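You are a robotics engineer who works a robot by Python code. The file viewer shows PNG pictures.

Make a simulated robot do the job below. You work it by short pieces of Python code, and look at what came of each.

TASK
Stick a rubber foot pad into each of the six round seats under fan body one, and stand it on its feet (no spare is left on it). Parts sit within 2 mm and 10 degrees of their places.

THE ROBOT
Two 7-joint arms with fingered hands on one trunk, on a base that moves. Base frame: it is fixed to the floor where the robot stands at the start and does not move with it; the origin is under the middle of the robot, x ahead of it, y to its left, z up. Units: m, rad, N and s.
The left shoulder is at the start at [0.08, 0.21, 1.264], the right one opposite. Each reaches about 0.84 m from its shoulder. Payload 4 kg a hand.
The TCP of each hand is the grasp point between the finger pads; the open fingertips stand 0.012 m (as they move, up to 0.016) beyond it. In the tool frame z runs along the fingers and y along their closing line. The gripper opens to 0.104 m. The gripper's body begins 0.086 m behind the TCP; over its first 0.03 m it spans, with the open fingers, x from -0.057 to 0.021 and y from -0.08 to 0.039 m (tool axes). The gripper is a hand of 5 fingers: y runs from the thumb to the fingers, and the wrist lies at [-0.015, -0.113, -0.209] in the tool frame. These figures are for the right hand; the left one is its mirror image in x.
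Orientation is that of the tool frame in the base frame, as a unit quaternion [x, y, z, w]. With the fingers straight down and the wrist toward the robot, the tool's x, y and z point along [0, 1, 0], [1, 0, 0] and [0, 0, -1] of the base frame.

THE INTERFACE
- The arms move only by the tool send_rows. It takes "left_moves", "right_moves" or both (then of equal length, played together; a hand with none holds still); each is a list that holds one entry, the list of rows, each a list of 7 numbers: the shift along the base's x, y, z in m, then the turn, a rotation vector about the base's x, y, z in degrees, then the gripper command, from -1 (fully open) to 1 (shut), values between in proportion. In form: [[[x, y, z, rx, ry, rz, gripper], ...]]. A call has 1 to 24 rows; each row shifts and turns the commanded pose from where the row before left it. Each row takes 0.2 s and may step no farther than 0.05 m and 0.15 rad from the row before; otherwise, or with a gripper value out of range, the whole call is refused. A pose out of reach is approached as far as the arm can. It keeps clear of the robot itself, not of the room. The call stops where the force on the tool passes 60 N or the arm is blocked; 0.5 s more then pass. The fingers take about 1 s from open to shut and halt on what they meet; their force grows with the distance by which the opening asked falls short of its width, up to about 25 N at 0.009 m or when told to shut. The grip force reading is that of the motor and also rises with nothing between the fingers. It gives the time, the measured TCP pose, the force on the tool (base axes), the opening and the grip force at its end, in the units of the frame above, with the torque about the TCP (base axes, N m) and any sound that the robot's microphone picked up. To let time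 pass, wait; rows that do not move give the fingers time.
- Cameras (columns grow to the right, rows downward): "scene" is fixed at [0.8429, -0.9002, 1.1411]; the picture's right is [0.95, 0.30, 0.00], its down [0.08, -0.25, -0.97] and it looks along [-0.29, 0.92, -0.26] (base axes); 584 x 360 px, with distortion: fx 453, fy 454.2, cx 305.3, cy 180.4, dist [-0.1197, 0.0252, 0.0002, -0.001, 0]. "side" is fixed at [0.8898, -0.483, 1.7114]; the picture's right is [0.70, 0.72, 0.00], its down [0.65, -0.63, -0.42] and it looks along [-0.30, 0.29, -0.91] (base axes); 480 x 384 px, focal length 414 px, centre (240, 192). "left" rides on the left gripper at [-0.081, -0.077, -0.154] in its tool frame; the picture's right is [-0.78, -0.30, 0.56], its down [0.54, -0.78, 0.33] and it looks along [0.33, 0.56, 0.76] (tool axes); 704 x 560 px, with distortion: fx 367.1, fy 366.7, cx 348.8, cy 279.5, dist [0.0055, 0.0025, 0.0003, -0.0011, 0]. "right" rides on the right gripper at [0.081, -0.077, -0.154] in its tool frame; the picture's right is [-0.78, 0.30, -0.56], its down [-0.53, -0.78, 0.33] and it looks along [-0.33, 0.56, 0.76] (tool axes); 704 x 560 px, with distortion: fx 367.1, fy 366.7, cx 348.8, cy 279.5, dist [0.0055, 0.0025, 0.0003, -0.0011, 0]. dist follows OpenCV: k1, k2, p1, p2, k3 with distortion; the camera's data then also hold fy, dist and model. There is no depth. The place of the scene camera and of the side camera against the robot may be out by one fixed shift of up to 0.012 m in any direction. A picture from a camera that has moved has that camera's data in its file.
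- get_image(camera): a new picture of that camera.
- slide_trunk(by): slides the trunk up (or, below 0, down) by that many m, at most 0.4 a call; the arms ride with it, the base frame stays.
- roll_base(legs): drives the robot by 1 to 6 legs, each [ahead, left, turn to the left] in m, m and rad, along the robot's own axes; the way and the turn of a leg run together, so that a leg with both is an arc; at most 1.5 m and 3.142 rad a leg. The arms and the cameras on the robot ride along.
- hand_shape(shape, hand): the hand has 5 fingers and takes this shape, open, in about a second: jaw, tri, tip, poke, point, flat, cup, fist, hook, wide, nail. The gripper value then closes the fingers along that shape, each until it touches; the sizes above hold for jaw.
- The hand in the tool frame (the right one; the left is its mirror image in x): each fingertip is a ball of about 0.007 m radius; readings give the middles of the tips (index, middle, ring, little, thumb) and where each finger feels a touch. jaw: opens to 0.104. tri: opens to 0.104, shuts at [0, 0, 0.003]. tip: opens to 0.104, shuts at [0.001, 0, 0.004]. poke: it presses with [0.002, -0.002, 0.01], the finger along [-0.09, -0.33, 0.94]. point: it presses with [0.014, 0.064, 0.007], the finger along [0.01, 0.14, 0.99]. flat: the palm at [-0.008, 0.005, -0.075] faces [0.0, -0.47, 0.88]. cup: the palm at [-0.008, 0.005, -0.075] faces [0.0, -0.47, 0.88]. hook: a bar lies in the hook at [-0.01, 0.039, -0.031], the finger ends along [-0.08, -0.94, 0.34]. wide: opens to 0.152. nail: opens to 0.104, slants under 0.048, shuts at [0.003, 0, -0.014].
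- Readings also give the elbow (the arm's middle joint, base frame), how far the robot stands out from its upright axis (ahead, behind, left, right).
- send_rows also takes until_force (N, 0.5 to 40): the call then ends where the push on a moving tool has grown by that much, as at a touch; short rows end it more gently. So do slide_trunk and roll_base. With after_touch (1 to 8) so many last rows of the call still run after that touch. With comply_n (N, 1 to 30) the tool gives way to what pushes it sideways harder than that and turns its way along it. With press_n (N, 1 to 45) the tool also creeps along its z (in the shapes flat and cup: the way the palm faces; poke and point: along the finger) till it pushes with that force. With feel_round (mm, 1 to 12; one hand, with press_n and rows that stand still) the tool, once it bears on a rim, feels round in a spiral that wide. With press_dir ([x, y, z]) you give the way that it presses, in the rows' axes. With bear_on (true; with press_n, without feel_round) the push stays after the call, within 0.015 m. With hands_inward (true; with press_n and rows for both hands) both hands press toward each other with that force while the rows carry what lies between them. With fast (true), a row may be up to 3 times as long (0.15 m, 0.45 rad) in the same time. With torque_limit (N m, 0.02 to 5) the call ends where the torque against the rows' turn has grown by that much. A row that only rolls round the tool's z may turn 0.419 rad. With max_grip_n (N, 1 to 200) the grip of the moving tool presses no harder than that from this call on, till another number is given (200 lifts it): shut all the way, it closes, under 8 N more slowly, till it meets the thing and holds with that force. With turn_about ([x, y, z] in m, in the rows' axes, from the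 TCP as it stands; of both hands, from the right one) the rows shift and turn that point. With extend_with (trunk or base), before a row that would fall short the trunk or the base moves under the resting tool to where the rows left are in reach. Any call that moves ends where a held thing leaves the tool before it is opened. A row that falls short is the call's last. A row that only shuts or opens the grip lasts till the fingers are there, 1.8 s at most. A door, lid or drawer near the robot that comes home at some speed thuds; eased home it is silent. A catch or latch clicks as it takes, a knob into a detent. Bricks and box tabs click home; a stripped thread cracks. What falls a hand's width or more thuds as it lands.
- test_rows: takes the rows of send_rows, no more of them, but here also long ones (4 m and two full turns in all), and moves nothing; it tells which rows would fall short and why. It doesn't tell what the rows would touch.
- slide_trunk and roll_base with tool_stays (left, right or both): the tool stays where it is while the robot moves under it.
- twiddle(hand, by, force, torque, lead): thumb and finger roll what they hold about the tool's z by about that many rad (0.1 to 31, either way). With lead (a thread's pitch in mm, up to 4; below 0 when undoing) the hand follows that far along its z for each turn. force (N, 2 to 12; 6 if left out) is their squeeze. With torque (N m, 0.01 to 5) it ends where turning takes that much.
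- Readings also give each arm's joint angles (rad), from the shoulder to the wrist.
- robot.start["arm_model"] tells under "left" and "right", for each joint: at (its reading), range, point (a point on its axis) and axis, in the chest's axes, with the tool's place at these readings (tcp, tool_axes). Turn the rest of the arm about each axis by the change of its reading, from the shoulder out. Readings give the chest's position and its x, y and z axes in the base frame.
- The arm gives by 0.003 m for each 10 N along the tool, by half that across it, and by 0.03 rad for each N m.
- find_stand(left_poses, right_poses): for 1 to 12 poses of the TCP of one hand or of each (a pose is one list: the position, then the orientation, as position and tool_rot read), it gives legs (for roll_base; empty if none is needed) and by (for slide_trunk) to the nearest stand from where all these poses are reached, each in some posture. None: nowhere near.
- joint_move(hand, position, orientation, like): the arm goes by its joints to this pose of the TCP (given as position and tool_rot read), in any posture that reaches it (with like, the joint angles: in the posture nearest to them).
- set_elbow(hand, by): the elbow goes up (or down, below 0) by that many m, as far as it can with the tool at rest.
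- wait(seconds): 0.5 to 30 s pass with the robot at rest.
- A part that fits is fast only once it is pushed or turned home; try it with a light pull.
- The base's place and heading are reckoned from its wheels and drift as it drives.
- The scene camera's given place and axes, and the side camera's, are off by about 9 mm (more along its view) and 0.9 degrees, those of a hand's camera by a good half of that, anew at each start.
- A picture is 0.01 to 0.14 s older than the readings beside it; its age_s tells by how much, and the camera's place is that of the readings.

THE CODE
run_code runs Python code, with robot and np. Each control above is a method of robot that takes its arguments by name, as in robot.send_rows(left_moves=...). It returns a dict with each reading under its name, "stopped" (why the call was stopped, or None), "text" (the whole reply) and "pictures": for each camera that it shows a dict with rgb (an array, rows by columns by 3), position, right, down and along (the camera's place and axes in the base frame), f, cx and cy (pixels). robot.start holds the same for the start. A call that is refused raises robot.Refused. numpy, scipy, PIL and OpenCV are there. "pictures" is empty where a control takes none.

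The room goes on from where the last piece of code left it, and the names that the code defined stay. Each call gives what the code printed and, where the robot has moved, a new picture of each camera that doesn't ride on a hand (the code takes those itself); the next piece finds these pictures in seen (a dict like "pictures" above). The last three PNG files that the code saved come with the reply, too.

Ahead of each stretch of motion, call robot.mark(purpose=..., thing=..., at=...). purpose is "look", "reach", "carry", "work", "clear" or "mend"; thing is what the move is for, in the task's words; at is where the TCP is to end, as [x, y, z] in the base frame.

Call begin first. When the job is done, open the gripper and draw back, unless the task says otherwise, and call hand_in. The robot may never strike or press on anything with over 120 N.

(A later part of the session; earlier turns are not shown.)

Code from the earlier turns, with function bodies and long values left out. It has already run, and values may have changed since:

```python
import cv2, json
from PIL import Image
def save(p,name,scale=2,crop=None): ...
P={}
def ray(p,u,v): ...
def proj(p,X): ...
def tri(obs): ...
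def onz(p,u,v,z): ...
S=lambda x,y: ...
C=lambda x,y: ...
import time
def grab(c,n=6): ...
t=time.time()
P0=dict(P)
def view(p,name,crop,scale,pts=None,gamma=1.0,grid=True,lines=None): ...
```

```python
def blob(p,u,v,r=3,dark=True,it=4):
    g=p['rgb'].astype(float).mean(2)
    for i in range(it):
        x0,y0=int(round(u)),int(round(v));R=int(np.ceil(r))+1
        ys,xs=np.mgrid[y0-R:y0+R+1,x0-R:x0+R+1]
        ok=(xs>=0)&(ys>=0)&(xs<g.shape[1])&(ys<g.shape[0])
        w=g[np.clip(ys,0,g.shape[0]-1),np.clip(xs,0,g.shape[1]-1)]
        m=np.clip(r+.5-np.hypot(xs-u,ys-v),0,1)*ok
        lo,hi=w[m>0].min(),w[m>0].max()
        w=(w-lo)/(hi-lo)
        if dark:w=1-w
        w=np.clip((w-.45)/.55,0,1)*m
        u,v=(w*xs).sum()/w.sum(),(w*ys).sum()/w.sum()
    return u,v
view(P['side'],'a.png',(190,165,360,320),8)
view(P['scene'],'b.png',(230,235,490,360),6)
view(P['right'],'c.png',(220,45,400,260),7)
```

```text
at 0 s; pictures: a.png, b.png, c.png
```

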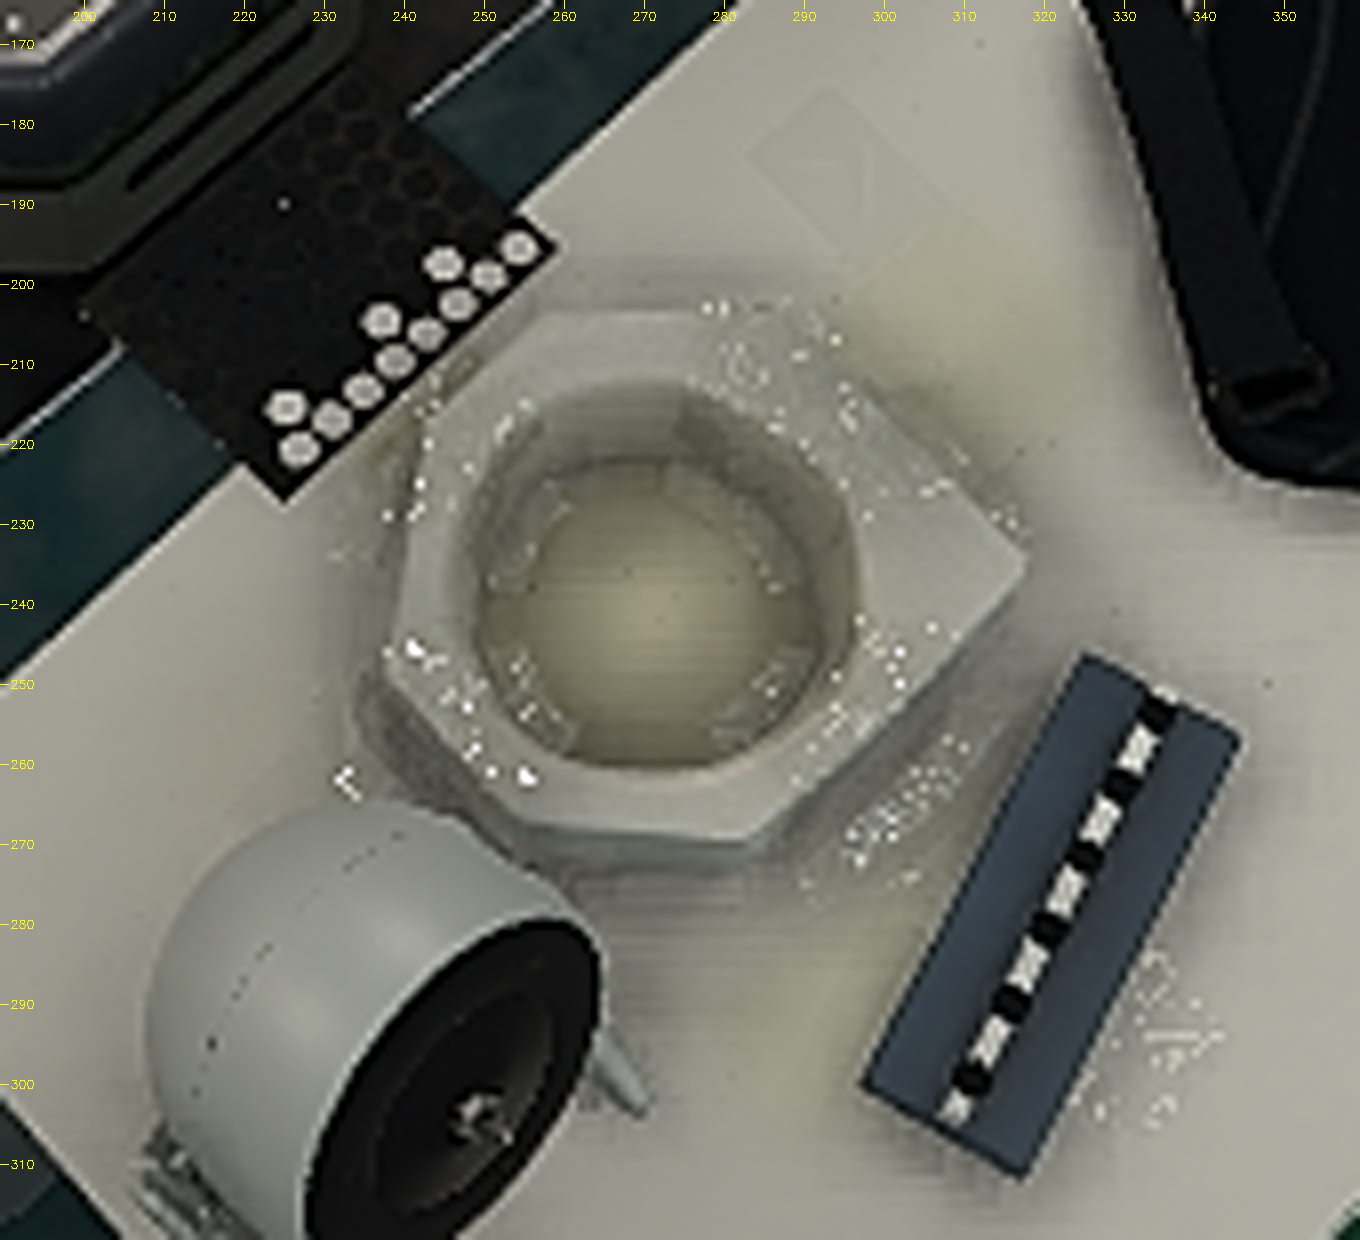

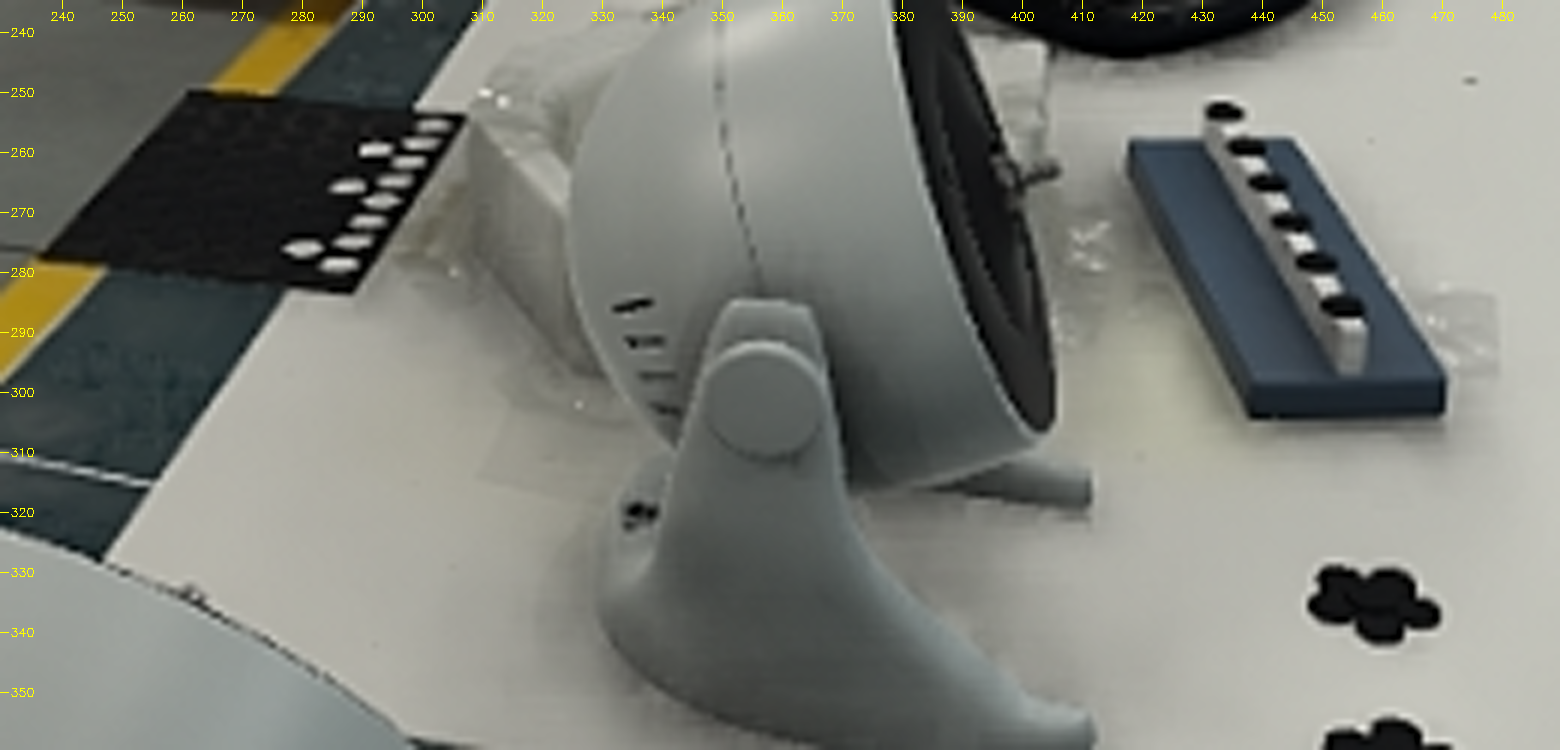

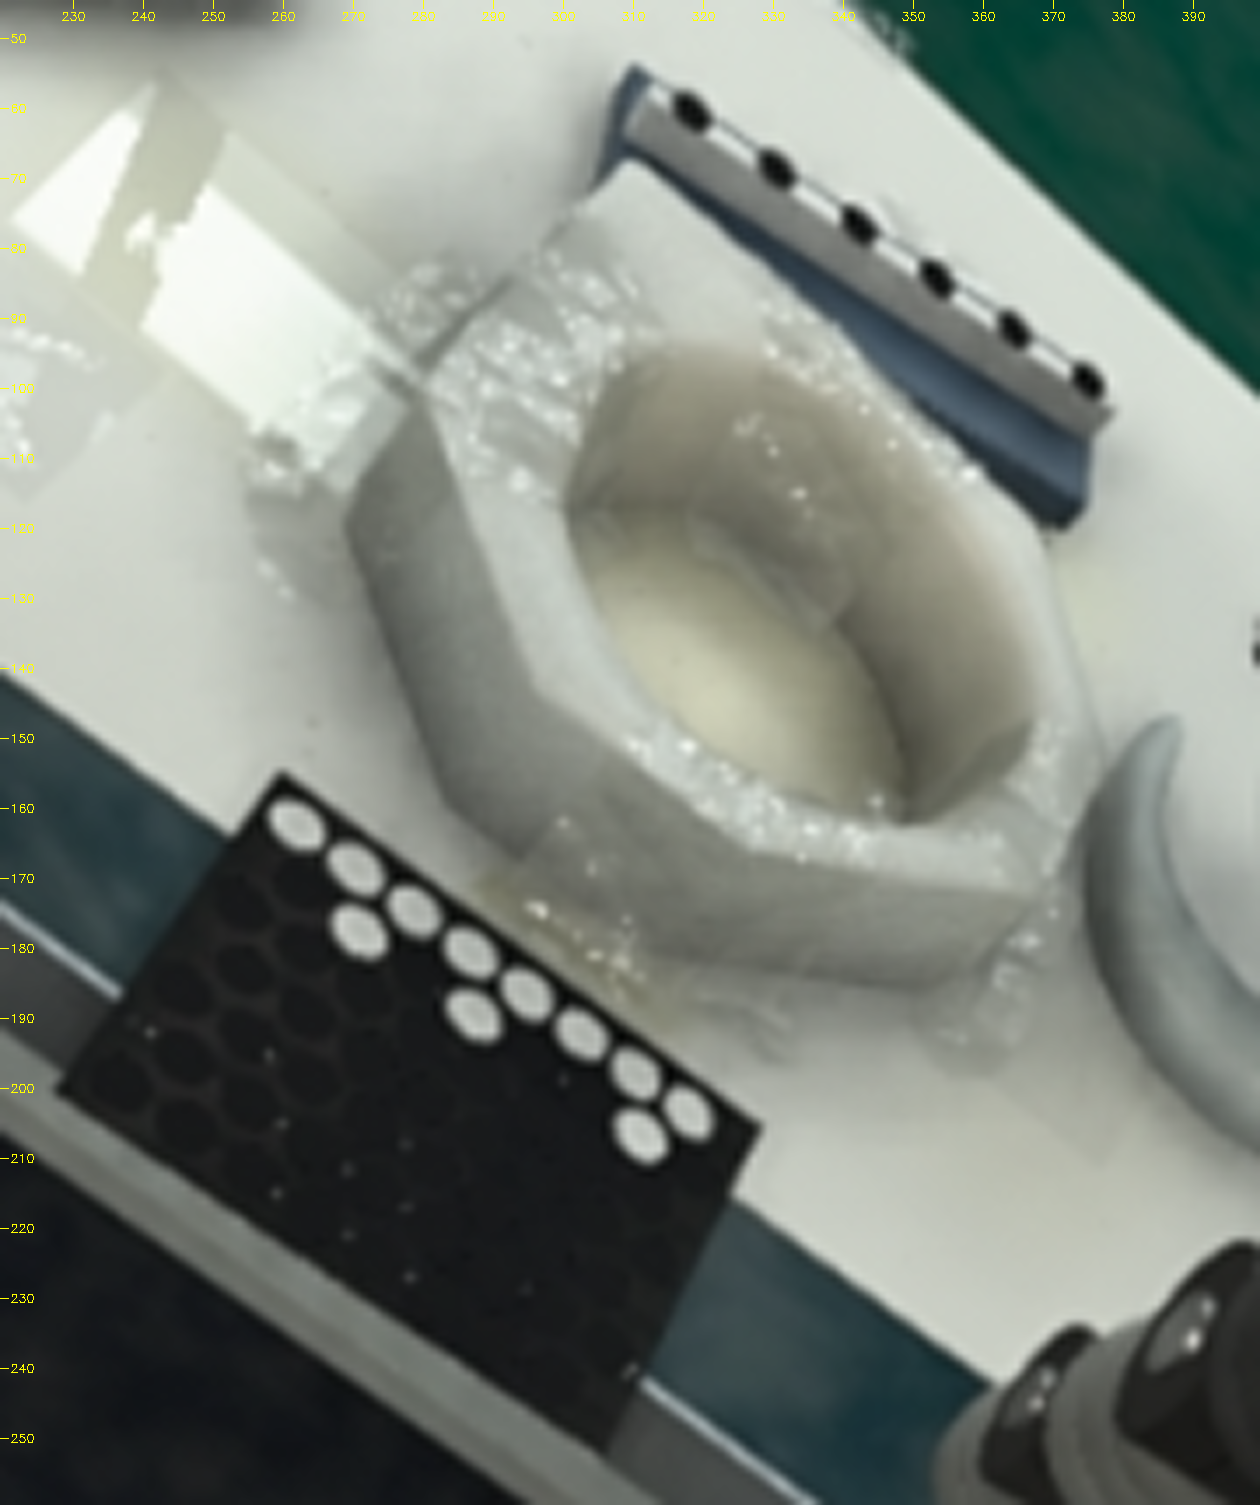

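```python
from scipy.spatial.transform import Rotation as Rot
from scipy.optimize import least_squares
OBS=[] # (viewname, pointname,u,v,sigma)
VIEWS={}
def addview(name,p,cam,rd=None):
    p=dict(p);p['cam']=cam;VIEWS[name]=p
for c in P0: addview(c+'0',P0[c],c)
def cv_(crop,scale): return lambda x,y:(crop[0]+(x+.5)/scale-.5,crop[1]+(y+.5)/scale-.5)
def ob(vn,pn,uv,r=None,dark=True,s=.4):
    if r: uv=blob(VIEWS[vn],*uv,r=r,dark=dark); s=.25
    OBS.append((vn,pn,uv[0],uv[1],s))
a=cv_((190,165),8);b=cv_((230,235),6);c=cv_((220,45),7);d=cv_((440,0),5)
for i,q in enumerate([(519,247),(487,275),(458,304),(427,332),(395,361),(363,390),(331,419),(297,449),(443,263),(382,321),(287,407)]): ob('side0','d%d'%i,a(*q),2.3,False)
for i,q in enumerate([(433,124),(420,143),(408,162),(394,181),(381,201),(367,221),(353,242),(338,264),(375,149),(348,187),(302,248)]): ob('scene0','d%d'%i,b(*q),s=.3)
for i,q in enumerate([(297,825),(356,868),(414,910),(471,952),(526,993),(582,1034),(635,1074),(688,1113),(359,931),(473,1015),(641,1136)]): ob('right0','d%d'%i,c(*q),4.3,False)
for i,q in {0:(973,811),1:(1043,768),2:(1114,724),3:(1186,680),4:(1259,634),8:(1126,783),9:(1274,693)}.items(): ob('left0','d%d'%i,d(*q),6.5,False)
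for i,q in enumerate([(1158,711),(1122,783),(1086,856),(1049,930),(1011,1004),(972,1080)]): ob('side0','p%d'%i,a(*q))
for i,q in enumerate([(1224,112),(1246,147),(1268,183),(1291,222),(1316,262),(1342,306)]): ob('scene0','p%d'%i,b(*q),s=.3)
for i,q in enumerate([(691,110),(776,168),(858,223),(936,277),(1013,329),(1087,380)]): ob('right0','p%d'%i,c(*q),3.5)
for i,q in enumerate([(279,289),(343,216),(409,142),(477,67)]): ob('left0','p%d'%i,d(*q),5)
ob('side0','s0',a(557,246));ob('scene0','s0',b(469,115));ob('right0','s0',c(281,769));ob('left0','s0',d(900,812))
ob('side0','s1',a(284,504));ob('scene0','s1',b(352,295));ob('right0','s1',c(765,1127))
ob('scene0','s2',b(189,89));ob('right0','s2',c(54,1092))
ob('side0','b0',a(1087,652));ob('scene0','b0',b(1129,142));ob('left0','b0',d(330,388),s=.8)
ob('side0','b1',a(1244,738));ob('scene0','b1',b(1294,139));ob('left0','b1',d(198,344));ob('right0','b1',c(634,63))
ob('side0','b2',a(860,1083),s=.8);ob('scene0','b2',b(1249,384))
ob('side0','b3',a(1022,1180),s=.8);ob('scene0','b3',b(1447,378))
ob('side0','f0',(283.0,334.4));ob('scene0','f0',b(1376,600),s=.8)
ob('side0','n0',a(1030,562),s=.7);ob('left0','n0',d(363,345),s=.7);ob('right0','n0',c(630,158),s=.7);ob('scene0','n0',b(1047,42),s=.7)
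ob('side0','shaft',a(505,1137),s=.6);ob('scene0','shaft',b(1057,171),s=.6)
ob('scene0','hole',b(640,514),s=.7);ob('right0','hole',cv_((360,60),6)(283,833),s=.7)
CORR={c:np.zeros(6) for c in ['scene','side','left','right']}
def fix(p,corr=None):
    corr=CORR[p['cam']] if corr is None else corr
    Rm=np.array([p['right'],p['down'],p['along']]).T
    U,_,Vt=np.linalg.svd(Rm);Rm=U@Vt
    q=dict(p);q['position']=np.array(p['position'])+Rm@corr[:3]
    R2=Rm@Rot.from_rotvec(corr[3:]).as_matrix()
    q['right'],q['down'],q['along']=R2.T
    return q
PRIOR=[] # extra residual functions of the points dict
def ba(verbose=True):
    global PT
    names=sorted({o[1] for o in OBS});names=[n for n in names if sum(o[1]==n for o in OBS)>=2]
    obs=[o for o in OBS if o[1] in names]
    cams=list(CORR)
    X0=[tri([(fix(VIEWS[o[0]]),o[2],o[3]) for o in obs if o[1]==n])[0] for n in names]
    x0=np.r_[np.concatenate([CORR[c] for c in cams]),np.zeros(3),np.ravel(X0)]
    byv={v:[o for o in obs if o[0]==v] for v in {o[0] for o in obs}}
    idx={n:i for i,n in enumerate(names)}
    def res(x,split=False):
        cr={c:x[6*i:6*i+6] for i,c in enumerate(cams)};sh=x[24:27];X=x[27:].reshape(-1,3);out=[];sp={}
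        for v,os_ in byv.items():
            q=fix(VIEWS[v],cr[VIEWS[v]['cam']])
            e=proj(q,X[[idx[o[1]] for o in os_]])-np.array([o[2:4] for o in os_])
            sp[v]=(os_,e);out.append((e/np.array([o[4] for o in os_])[:,None]).ravel())
        if split:return sp
        for c in cams:
            if c in('scene','side'):
                p=P0[c];Rm=np.array([p['right'],p['down'],p['along']])
                out+= [(cr[c][:3]-Rm@sh)/np.array([.004,.004,.007]),cr[c][3:]/.009]
            else: out+=[cr[c][:3]/np.array([.0025,.0025,.004]),cr[c][3:]/.005]
        out.append(sh/.005)
        D={n:X[i] for n,i in idx.items()}
        for f in PRIOR: out.append(np.ravel(f(D)))
        return np.concatenate(out)
    s=least_squares(res,x0,x_scale=.001,loss='soft_l1',f_scale=2.5)
    for i,c in enumerate(cams):CORR[c]=s.x[6*i:6*i+6]
    PT={n:s.x[27:].reshape(-1,3)[i] for n,i in idx.items()}
    if verbose:
        for c in cams:print(c,CORR[c][:3]*1000,np.degrees(CORR[c][3:]))
        for v,(os_,e) in res(s.x,True).items():
            print(v,'rms',np.sqrt((e**2).mean()).round(2),[(o[1],ee.round(1)) for o,ee in zip(os_,e) if np.hypot(*ee)>1.0])
    return PT
PRIOR.append(lambda D:[(D['d%d'%i][2]-D['d0'][2])/.0003 for i in range(1,11)]+[(D['p%d'%i][2]-D['p0'][2])/.0003 for i in range(1,6)]+[(D['b%d'%i][2]-D['b0'][2])/.0005 for i in range(1,4)])
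ba()
for n in PT:print(n,PT[n])
V=lambda n:fix(VIEWS[n])
```

```text
scene [-1.0344  7.7437  7.8396] [-0.2146  0.8495  0.4955]
side [0.747  7.2269 9.4531] [-0.2704 -0.3222 -0.1527]
left [-3.444  -1.2359 -1.735 ] [ 0.0436 -0.3103 -0.4049]
right [-0.0141  2.5344  0.9797] [-0.2099  0.1213 -0.0895]
side0 rms 0.18 []
left0 rms 0.15 []
scene0 rms 0.15 []
right0 rms 0.13 []
b0 [ 0.8223 -0.1531  0.7964]
b1 [ 0.8693 -0.1398  0.7964]
b2 [ 0.8588 -0.2871  0.7965]
b3 [ 0.906  -0.2735  0.7966]
d0 [ 0.6185 -0.1763  0.7869]
d1 [ 0.6186 -0.1895  0.7869]
d10 [ 0.6073 -0.2623  0.7868]
d2 [ 0.6188 -0.2026  0.7869]
d3 [ 0.6188 -0.2158  0.7869]
d4 [ 0.6191 -0.2289  0.7869]
d5 [ 0.6193 -0.2423  0.7869]
d6 [ 0.6196 -0.2555  0.7869]
d7 [ 0.6196 -0.2686  0.7869]
d8 [ 0.6064 -0.1963  0.7867]
d9 [ 0.6068 -0.2225  0.7867]
f0 [ 0.8872 -0.3586  0.7871]
hole [ 0.7319 -0.3938  0.8057]
n0 [ 0.7966 -0.1546  0.8249]
p0 [ 0.8487 -0.1574  0.8104]
p1 [ 0.855  -0.1796  0.8104]
p2 [ 0.8611 -0.2018  0.8104]
p3 [ 0.8673 -0.2239  0.8104]
p4 [ 0.8735 -0.2461  0.8104]
p5 [ 0.8795 -0.2684  0.8104]
s0 [ 0.627  -0.1679  0.7876]
s1 [ 0.6291 -0.2841  0.7871]
s2 [ 0.5361 -0.1691  0.7853]
shaft [ 0.8134 -0.3777  0.8895]
at 0 s; pictures: none, as the robot has not moved
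```

```python
sa=cv_((70,250),7);sb=cv_((230,235),6);sb2=cv_((290,210),7);sc=cv_((360,60),6)
# black face outline
face={'side0':[sa(*q) for q in [(1325,209),(1360,235),(1365,280),(1352,335),(1320,395),(1270,460),(1210,510),(1160,524),(1118,505),(1107,465),(1118,405),(1150,338),(1200,272),(1265,222)]],
'scene0':[sb2(*q) for q in [(632,124),(622,150),(630,230),(652,340),(680,445),(715,550),(755,635),(793,680),(811,650),(806,560),(780,440),(735,310),(690,200),(655,140)]]}
def circ(C,n,r,k=200):
    n=np.array(n,float);n/=np.linalg.norm(n);e=np.cross(n,[0,0,1.]) if abs(n[2])<.95 else np.cross(n,[1.,0,0]);e/=np.linalg.norm(e);f=np.cross(n,e)
    t=np.linspace(0,2*np.pi,k);return np.array(C)+r*(np.outer(np.cos(t),e)+np.outer(np.sin(t),f))
def dpoly(uv,pts):
    a=uv[:-1][None];b=uv[1:][None];q=np.array(pts)[:,None]
    t=np.clip(((q-a)*(b-a)).sum(2)/(((b-a)**2).sum(2)+1e-12),0,1)
    e=q-(a+t[...,None]*(b-a));dd=np.linalg.norm(e,axis=2);j=dd.argmin(1);i=np.arange(len(j))
    tt=(b-a)[0][j];return dd[i,j]*np.sign(tt[:,0]*e[i,j,1]-tt[:,1]*e[i,j,0])
ax=lambda yaw,pit:np.array([np.cos(pit)*np.cos(yaw),np.cos(pit)*np.sin(yaw),np.sin(pit)])
s=least_squares(lambda x:np.concatenate([dpoly(proj(V(v),circ(x[:3],ax(x[3],x[4]),x[5])),face[v]) for v in face]),[.80,-.375,.885,0,.3,.055],x_scale=.01)
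print(s.x,np.degrees(s.x[3:5]),np.abs(s.fun).max());FC=s.x[:3];AX=ax(*s.x[3:5])
# silhouette of head
sil={'side0':[sa(*q) for q in [(1160,103),(1080,122),(1020,172),(980,235),(967,300),(975,360),(1230,117),(1290,160)]],
'scene0':[sb2(*q) for q in [(600,116),(500,139),(410,175),(330,240),(272,325),(244,430),(255,540),(300,630),(350,690),(640,744),(720,720)]],
'right0':[sc(*q) for q in [(240,590),(258,510),(330,392),(390,352),(450,344),(540,358),(630,410),(683,470),(696,530),(680,600),(655,668),(440,808),(360,795),(290,740),(252,670),(520,790)]]}
for v in sil:
    out=[]
    for u,w in sil[v]:
        o,r=ray(V(v),u,w)
        out.append((o,r))
    sil[v]=out
ts=np.linspace(.2,1.1,1800)
def headr(sv,x):
    # x: Rmax, s0 (behind the face), back length, Rfront
    Rm,s0,Lb,Rf=x
    return np.where(sv>s0,Rm*np.sqrt(np.clip(1-((sv-s0)/Lb)**2,0,1)),Rf+(Rm-Rf)*(1-((s0-sv)/s0)**2))
def sdf(X,x):
    Rm,s0,Lb,Rf=x
    q=X-FC;sv=-(q@AX);rr=np.linalg.norm(q+np.outer(sv,AX),axis=1)
    d=np.where(sv>s0,(np.hypot(rr/Rm,(sv-s0)/Lb)-1)*Rm,rr-(Rf+(Rm-Rf)*(1-((s0-sv)/s0)**2)))
    return np.maximum(d,-sv)
s=least_squares(lambda x:[sdf(o+np.outer(ts,r),x).min() for v in sil for o,r in sil[v]],[.058,.04,.055,.056],x_scale=.01)
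print(s.x,(s.fun*1000).round(1));HP=s.x
print('toes',tri([(V('side0'),*sa(1208,603)),(V('scene0'),*sb(1090,732))]),tri([(V('side0'),*sa(1403,375)),(V('scene0'),*sb(1088,490)),(V('right0'),*sc(166,530))]))
print('arm top',tri([(V('side0'),*sa(1000,432)),(V('scene0'),*sb(772,303)),(V('right0'),*sc(645,702))]))
print('cap',tri([(V('side0'),*sa(985,462)),(V('scene0'),*sb(763,400)),(V('right0'),*sc(622,778))]))
```

```text
[ 0.7978 -0.3789  0.8838  0.0798  0.3897  0.0502] [ 4.5745 22.3267] 0.46149096692190955
[0.0549 0.0307 0.0569 0.053 ] [ 1.5  1.1 -0.3  0.1  0.2 -0.1  1.1 -0.9 -0.3 -0.1 -0.6 -1.2 -1.  -0.7
 -0.2 -0.1  0.7 -0.9 -1.  -0.6 -0.7 -1.7 -0.7 -0.2  0.6  0.6  1.1  0.9
  1.8  2.4  0.5  0.7 -0.5 -0.9  0.5]
toes (array([ 0.8299, -0.4221,  0.7886]), [0.0009, 0.0009]) (array([ 0.8237, -0.3329,  0.7905]), [0.0006, 0.0009, 0.0009])
arm top (array([ 0.7657, -0.4396,  0.8868]), [0.0014, 0.0017, 0.0014])
cap (array([ 0.7647, -0.4496,  0.8697]), [0.0034, 0.0019, 0.0043])
at 0 s; pictures: none, as the robot has not moved
```

```python
top={'side0':[a(*q) for q in [(660,381),(560,405),(485,480),(465,590),(490,690),(570,752),(680,770),(780,740),(845,660),(858,560),(815,465),(740,400)]],
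'right0':[c(*q) for q in [(640,345),(720,343),(830,385),(940,480),(1015,610),(1036,720),(990,790),(900,823),(790,805),(670,735),(595,620),(567,500),(590,410)]],
'left0':[d(*q) for q in [(578,300),(600,385),(660,445),(760,472),(900,458),(1050,400),(1170,300),(1240,180),(1245,80),(650,190),(800,70)]]}
bot={'side0':[a(*q) for q in [(640,458),(560,470),(740,487),(800,560),(818,640)]],
'right0':[c(*q) for q in [(600,505),(680,510),(770,550),(850,630),(900,730),(910,790)]],
'left0':[d(*q) for q in [(645,400),(690,320),(820,235),(950,185),(1050,178)]]}
s=least_squares(lambda x:np.concatenate([dpoly(proj(V(v),circ(x[:3],[0,0,1],x[3])),top[v]) for v in top]),[.73,-.23,.825,.055],x_scale=.01);print(s.x,s.fun.round(1));NT=s.x
s=least_squares(lambda x:np.concatenate([dpoly(proj(V(v),circ(x[:3],[0,0,1],x[3])),bot[v]) for v in bot]),[.73,-.23,.785,.055],x_scale=.01);print(s.x,s.fun.round(1));NB=s.x
NPOLY=np.array([onz(V('side0'),*a(*q),NT[2]) for q in [(1030,562),(752,845),(530,825),(385,660),(425,425),(540,315),(770,315),(1030,562)]]);print(NPOLY)
def ortho(p,x0,x1,y0,y1,z,res=.0003):
    xs=np.arange(x1,x0,-res);ys=np.arange(y1,y0,-res)
    Y,X=np.meshgrid(ys,xs);uv=proj(p,np.c_[X.ravel(),Y.ravel(),np.full(X.size,z)]).astype(np.float32)
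    im=cv2.remap(p['rgb'],uv[:,0].reshape(X.shape),uv[:,1].reshape(X.shape),cv2.INTER_CUBIC)
    for x in np.arange(np.ceil(x0/.02)*.02,x1,.02):
        r=int((x1-x)/res);cv2.line(im,(0,r),(10,r),(255,255,0),1);cv2.putText(im,'%.2f'%x,(12,r+4),0,.4,(255,255,0),1)
    for y in np.arange(np.ceil(y0/.02)*.02,y1,.02):
        r=int((y1-y)/res);cv2.line(im,(r,0),(r,10),(255,255,0),1);cv2.putText(im,'%.2f'%y,(r-20,22),0,.4,(255,255,0),1)
    return im
Image.fromarray(np.hstack([ortho(V(v),.68,.88,-.48,-.28,.79,.0004) for v in ['side0','scene0','right0']])).save('a.png')
# arm plane view from scene cam
def planeview(p,O,ex,ey,w,h,res=.0002,step=.01):
    us=np.arange(-w,w,res);vs=np.arange(h,-h,-res);U,W=np.meshgrid(us,vs)
    X=np.array(O)+U.ravel()[:,None]*np.array(ex)+W.ravel()[:,None]*np.array(ey)
    uv=proj(p,X).astype(np.float32)
    im=cv2.remap(p['rgb'],uv[:,0].reshape(U.shape),uv[:,1].reshape(U.shape),cv2.INTER_CUBIC)
    for x in np.arange(np.ceil(-w/step)*step,w,step):
        r=int((x+w)/res);cv2.line(im,(r,0),(r,10),(255,255,0),1);cv2.putText(im,'%d'%round(x*1000),(r-10,22),0,.4,(255,255,0),1)
        for y in np.arange(np.ceil(-h/step)*step,h,step):
            cv2.circle(im,(r,int((h-y)/res)),1,(255,255,0),-1)
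    for y in np.arange(np.ceil(-h/step)*step,h,step):
        r=int((h-y)/res);cv2.line(im,(0,r),(10,r),(255,255,0),1);cv2.putText(im,'%d'%round(y*1000),(12,r+4),0,.4,(255,255,0),1)
    return im
yw=np.radians(4.3);fx=np.array([np.cos(yw),np.sin(yw),0]);fy=np.array([-np.sin(yw),np.cos(yw),0])
Image.fromarray(planeview(V('scene0'),[.768,-.446,.845],fx,[0,0,1],.09,.08)).save('b.png')
Image.fromarray(ortho(V('side0'),.45,1.0,-.8,0.,.785,.0006)).save('c.png')
```

```text
[ 0.726  -0.2315  0.8236  0.057 ] [ 0.2 -0.4 -1.2 -1.9 -0.  -0.2 -0.3  0.4  0.2 -0.1 -0.4  0.3  1.8  1.9
  2.2  2.   1.4  1.9 -0.4 -0.3  1.3  3.1  1.4 -0.6 -1.7  0.3 -3.  -1.4
  0.5  1.7  2.4  0.6 -1.8 -1.1 -0.9  0.1]
[ 0.7257 -0.2324  0.7869  0.0492] [-0.5  0.3 -0.1 -0.2  0.5  0.2  0.3  0.9  0.6  0.4  0.7 -0.4  0.4 -1.5
 -0.4 -0.2]
[[ 0.7965 -0.1544  0.8236]
 [ 0.7976 -0.2677  0.8236]
 [ 0.7523 -0.3066  0.8236]
 [ 0.6921 -0.3027  0.8236]
 [ 0.6502 -0.2467  0.8236]
 [ 0.6489 -0.1993  0.8236]
 [ 0.695  -0.1519  0.8236]
 [ 0.7965 -0.1544  0.8236]]
at 0 s; pictures: a.png, b.png, c.png
```

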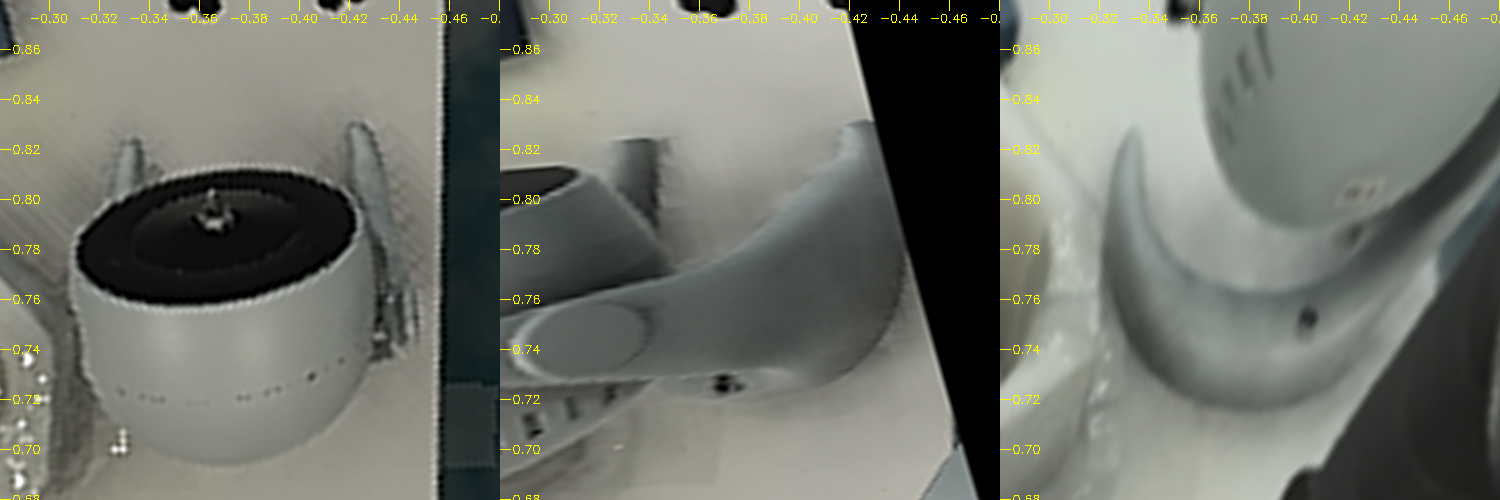

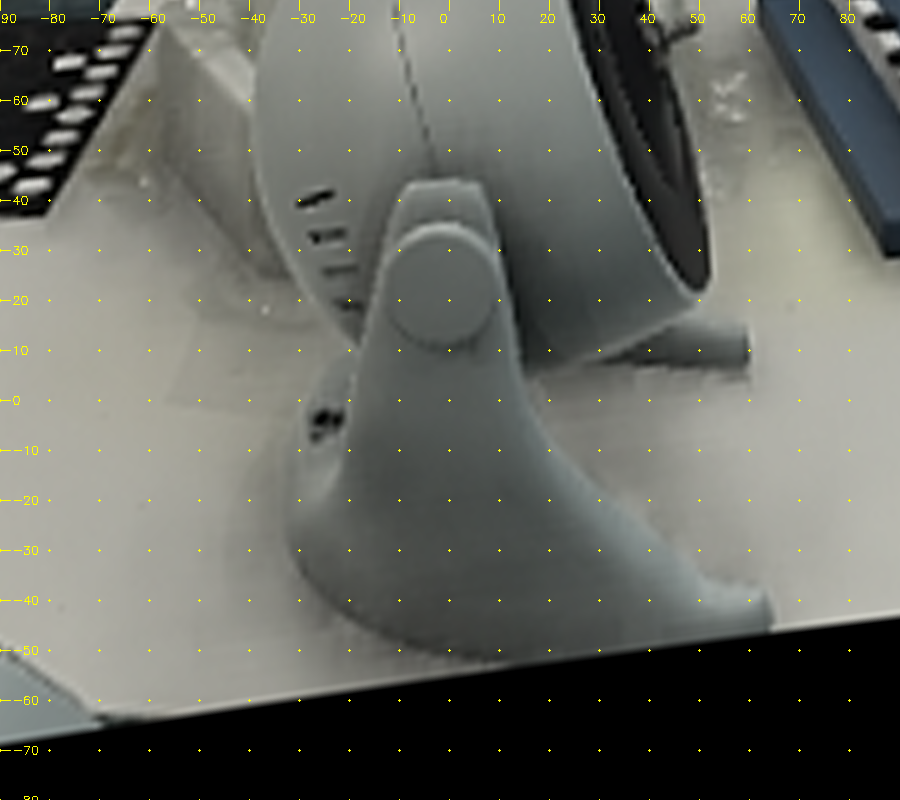

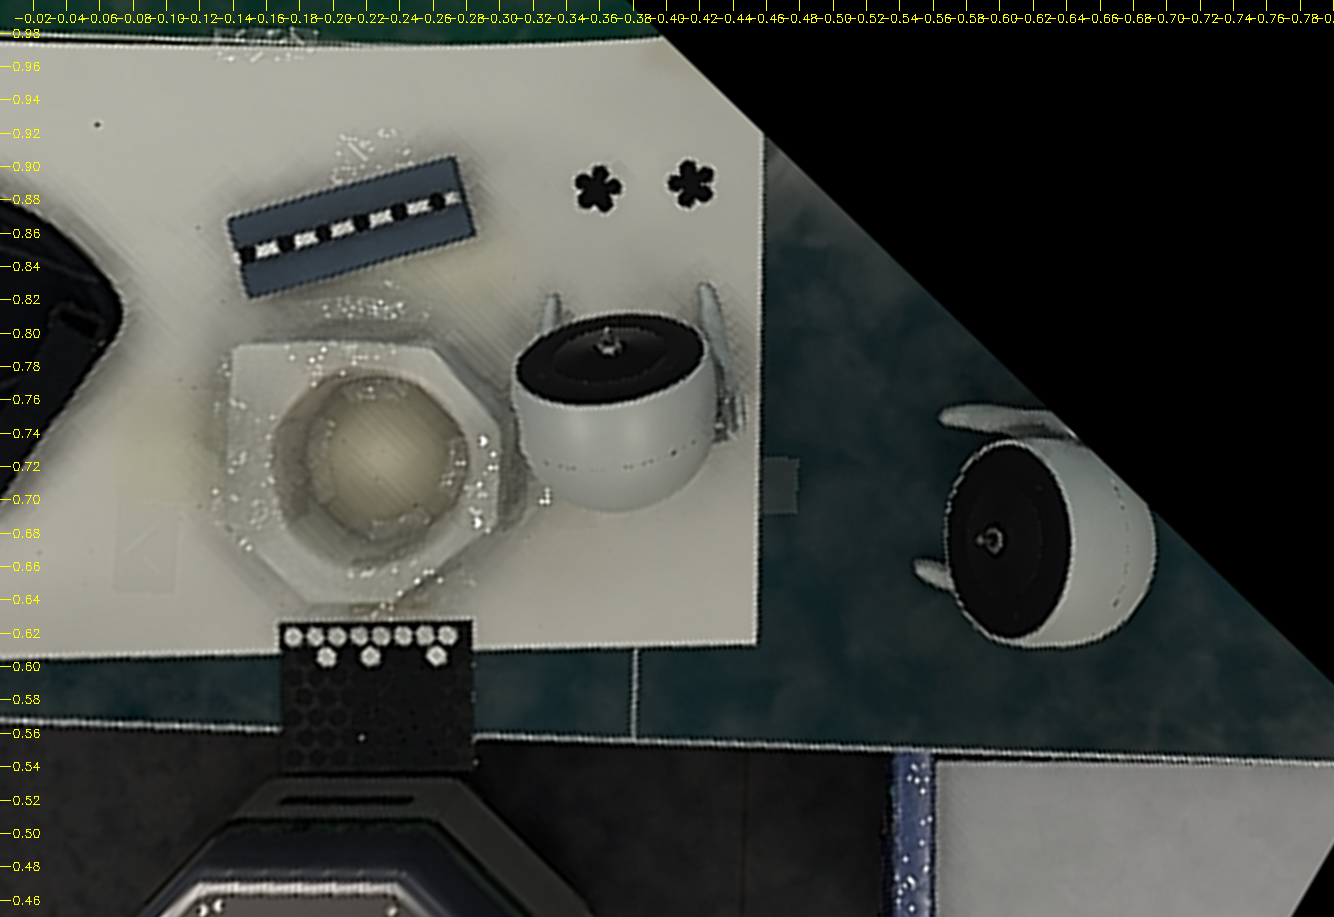

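```python
view(P0['scene'],'a.png',(0,0,330,190),5,gamma=.7)
i1=view(P0['right'],None,(0,0,704,560),1.3,gamma=.55);i2=view(P0['left'],None,(0,0,704,560),1.3,gamma=.55)
Image.fromarray(np.hstack([i2,i1])).save('b.png')
view(P0['side'],'c.png',(0,0,360,330),4,gamma=.7)
HC=FC-HP[1]*AX;print('head centre',HC)
def hit(vn,uv):
    o,r=ray(V(vn),*uv);X=o+np.outer(np.linspace(.2,1.1,9000),r);dd=sdf(X,HP);i=np.argmax(dd<0) if (dd<0).any() else dd.argmin();return X[i],dd.min()
for n,q in dict(slot_top=(385,410),slot_mid=(340,428),knob_base=(295,455),knob_tip=(262,468)).items():
    X,m=hit('right0',sc(*q));print(n,X,X-HC,round(m,4))
```

```text
head centre [ 0.7695 -0.3812  0.8721]
slot_top [ 0.7641 -0.3325  0.898 ] [-0.0054  0.0486  0.0259] -0.0104
slot_mid [ 0.7643 -0.3283  0.8864] [-0.0052  0.0528  0.0143] -0.009
knob_base [ 0.767  -0.3264  0.8713] [-0.0025  0.0548 -0.0008] -0.0029
knob_tip [ 0.7774 -0.3259  0.856 ] [ 0.0079  0.0553 -0.0161] 0.0031
at 0 s; pictures: a.png, b.png, c.png
```

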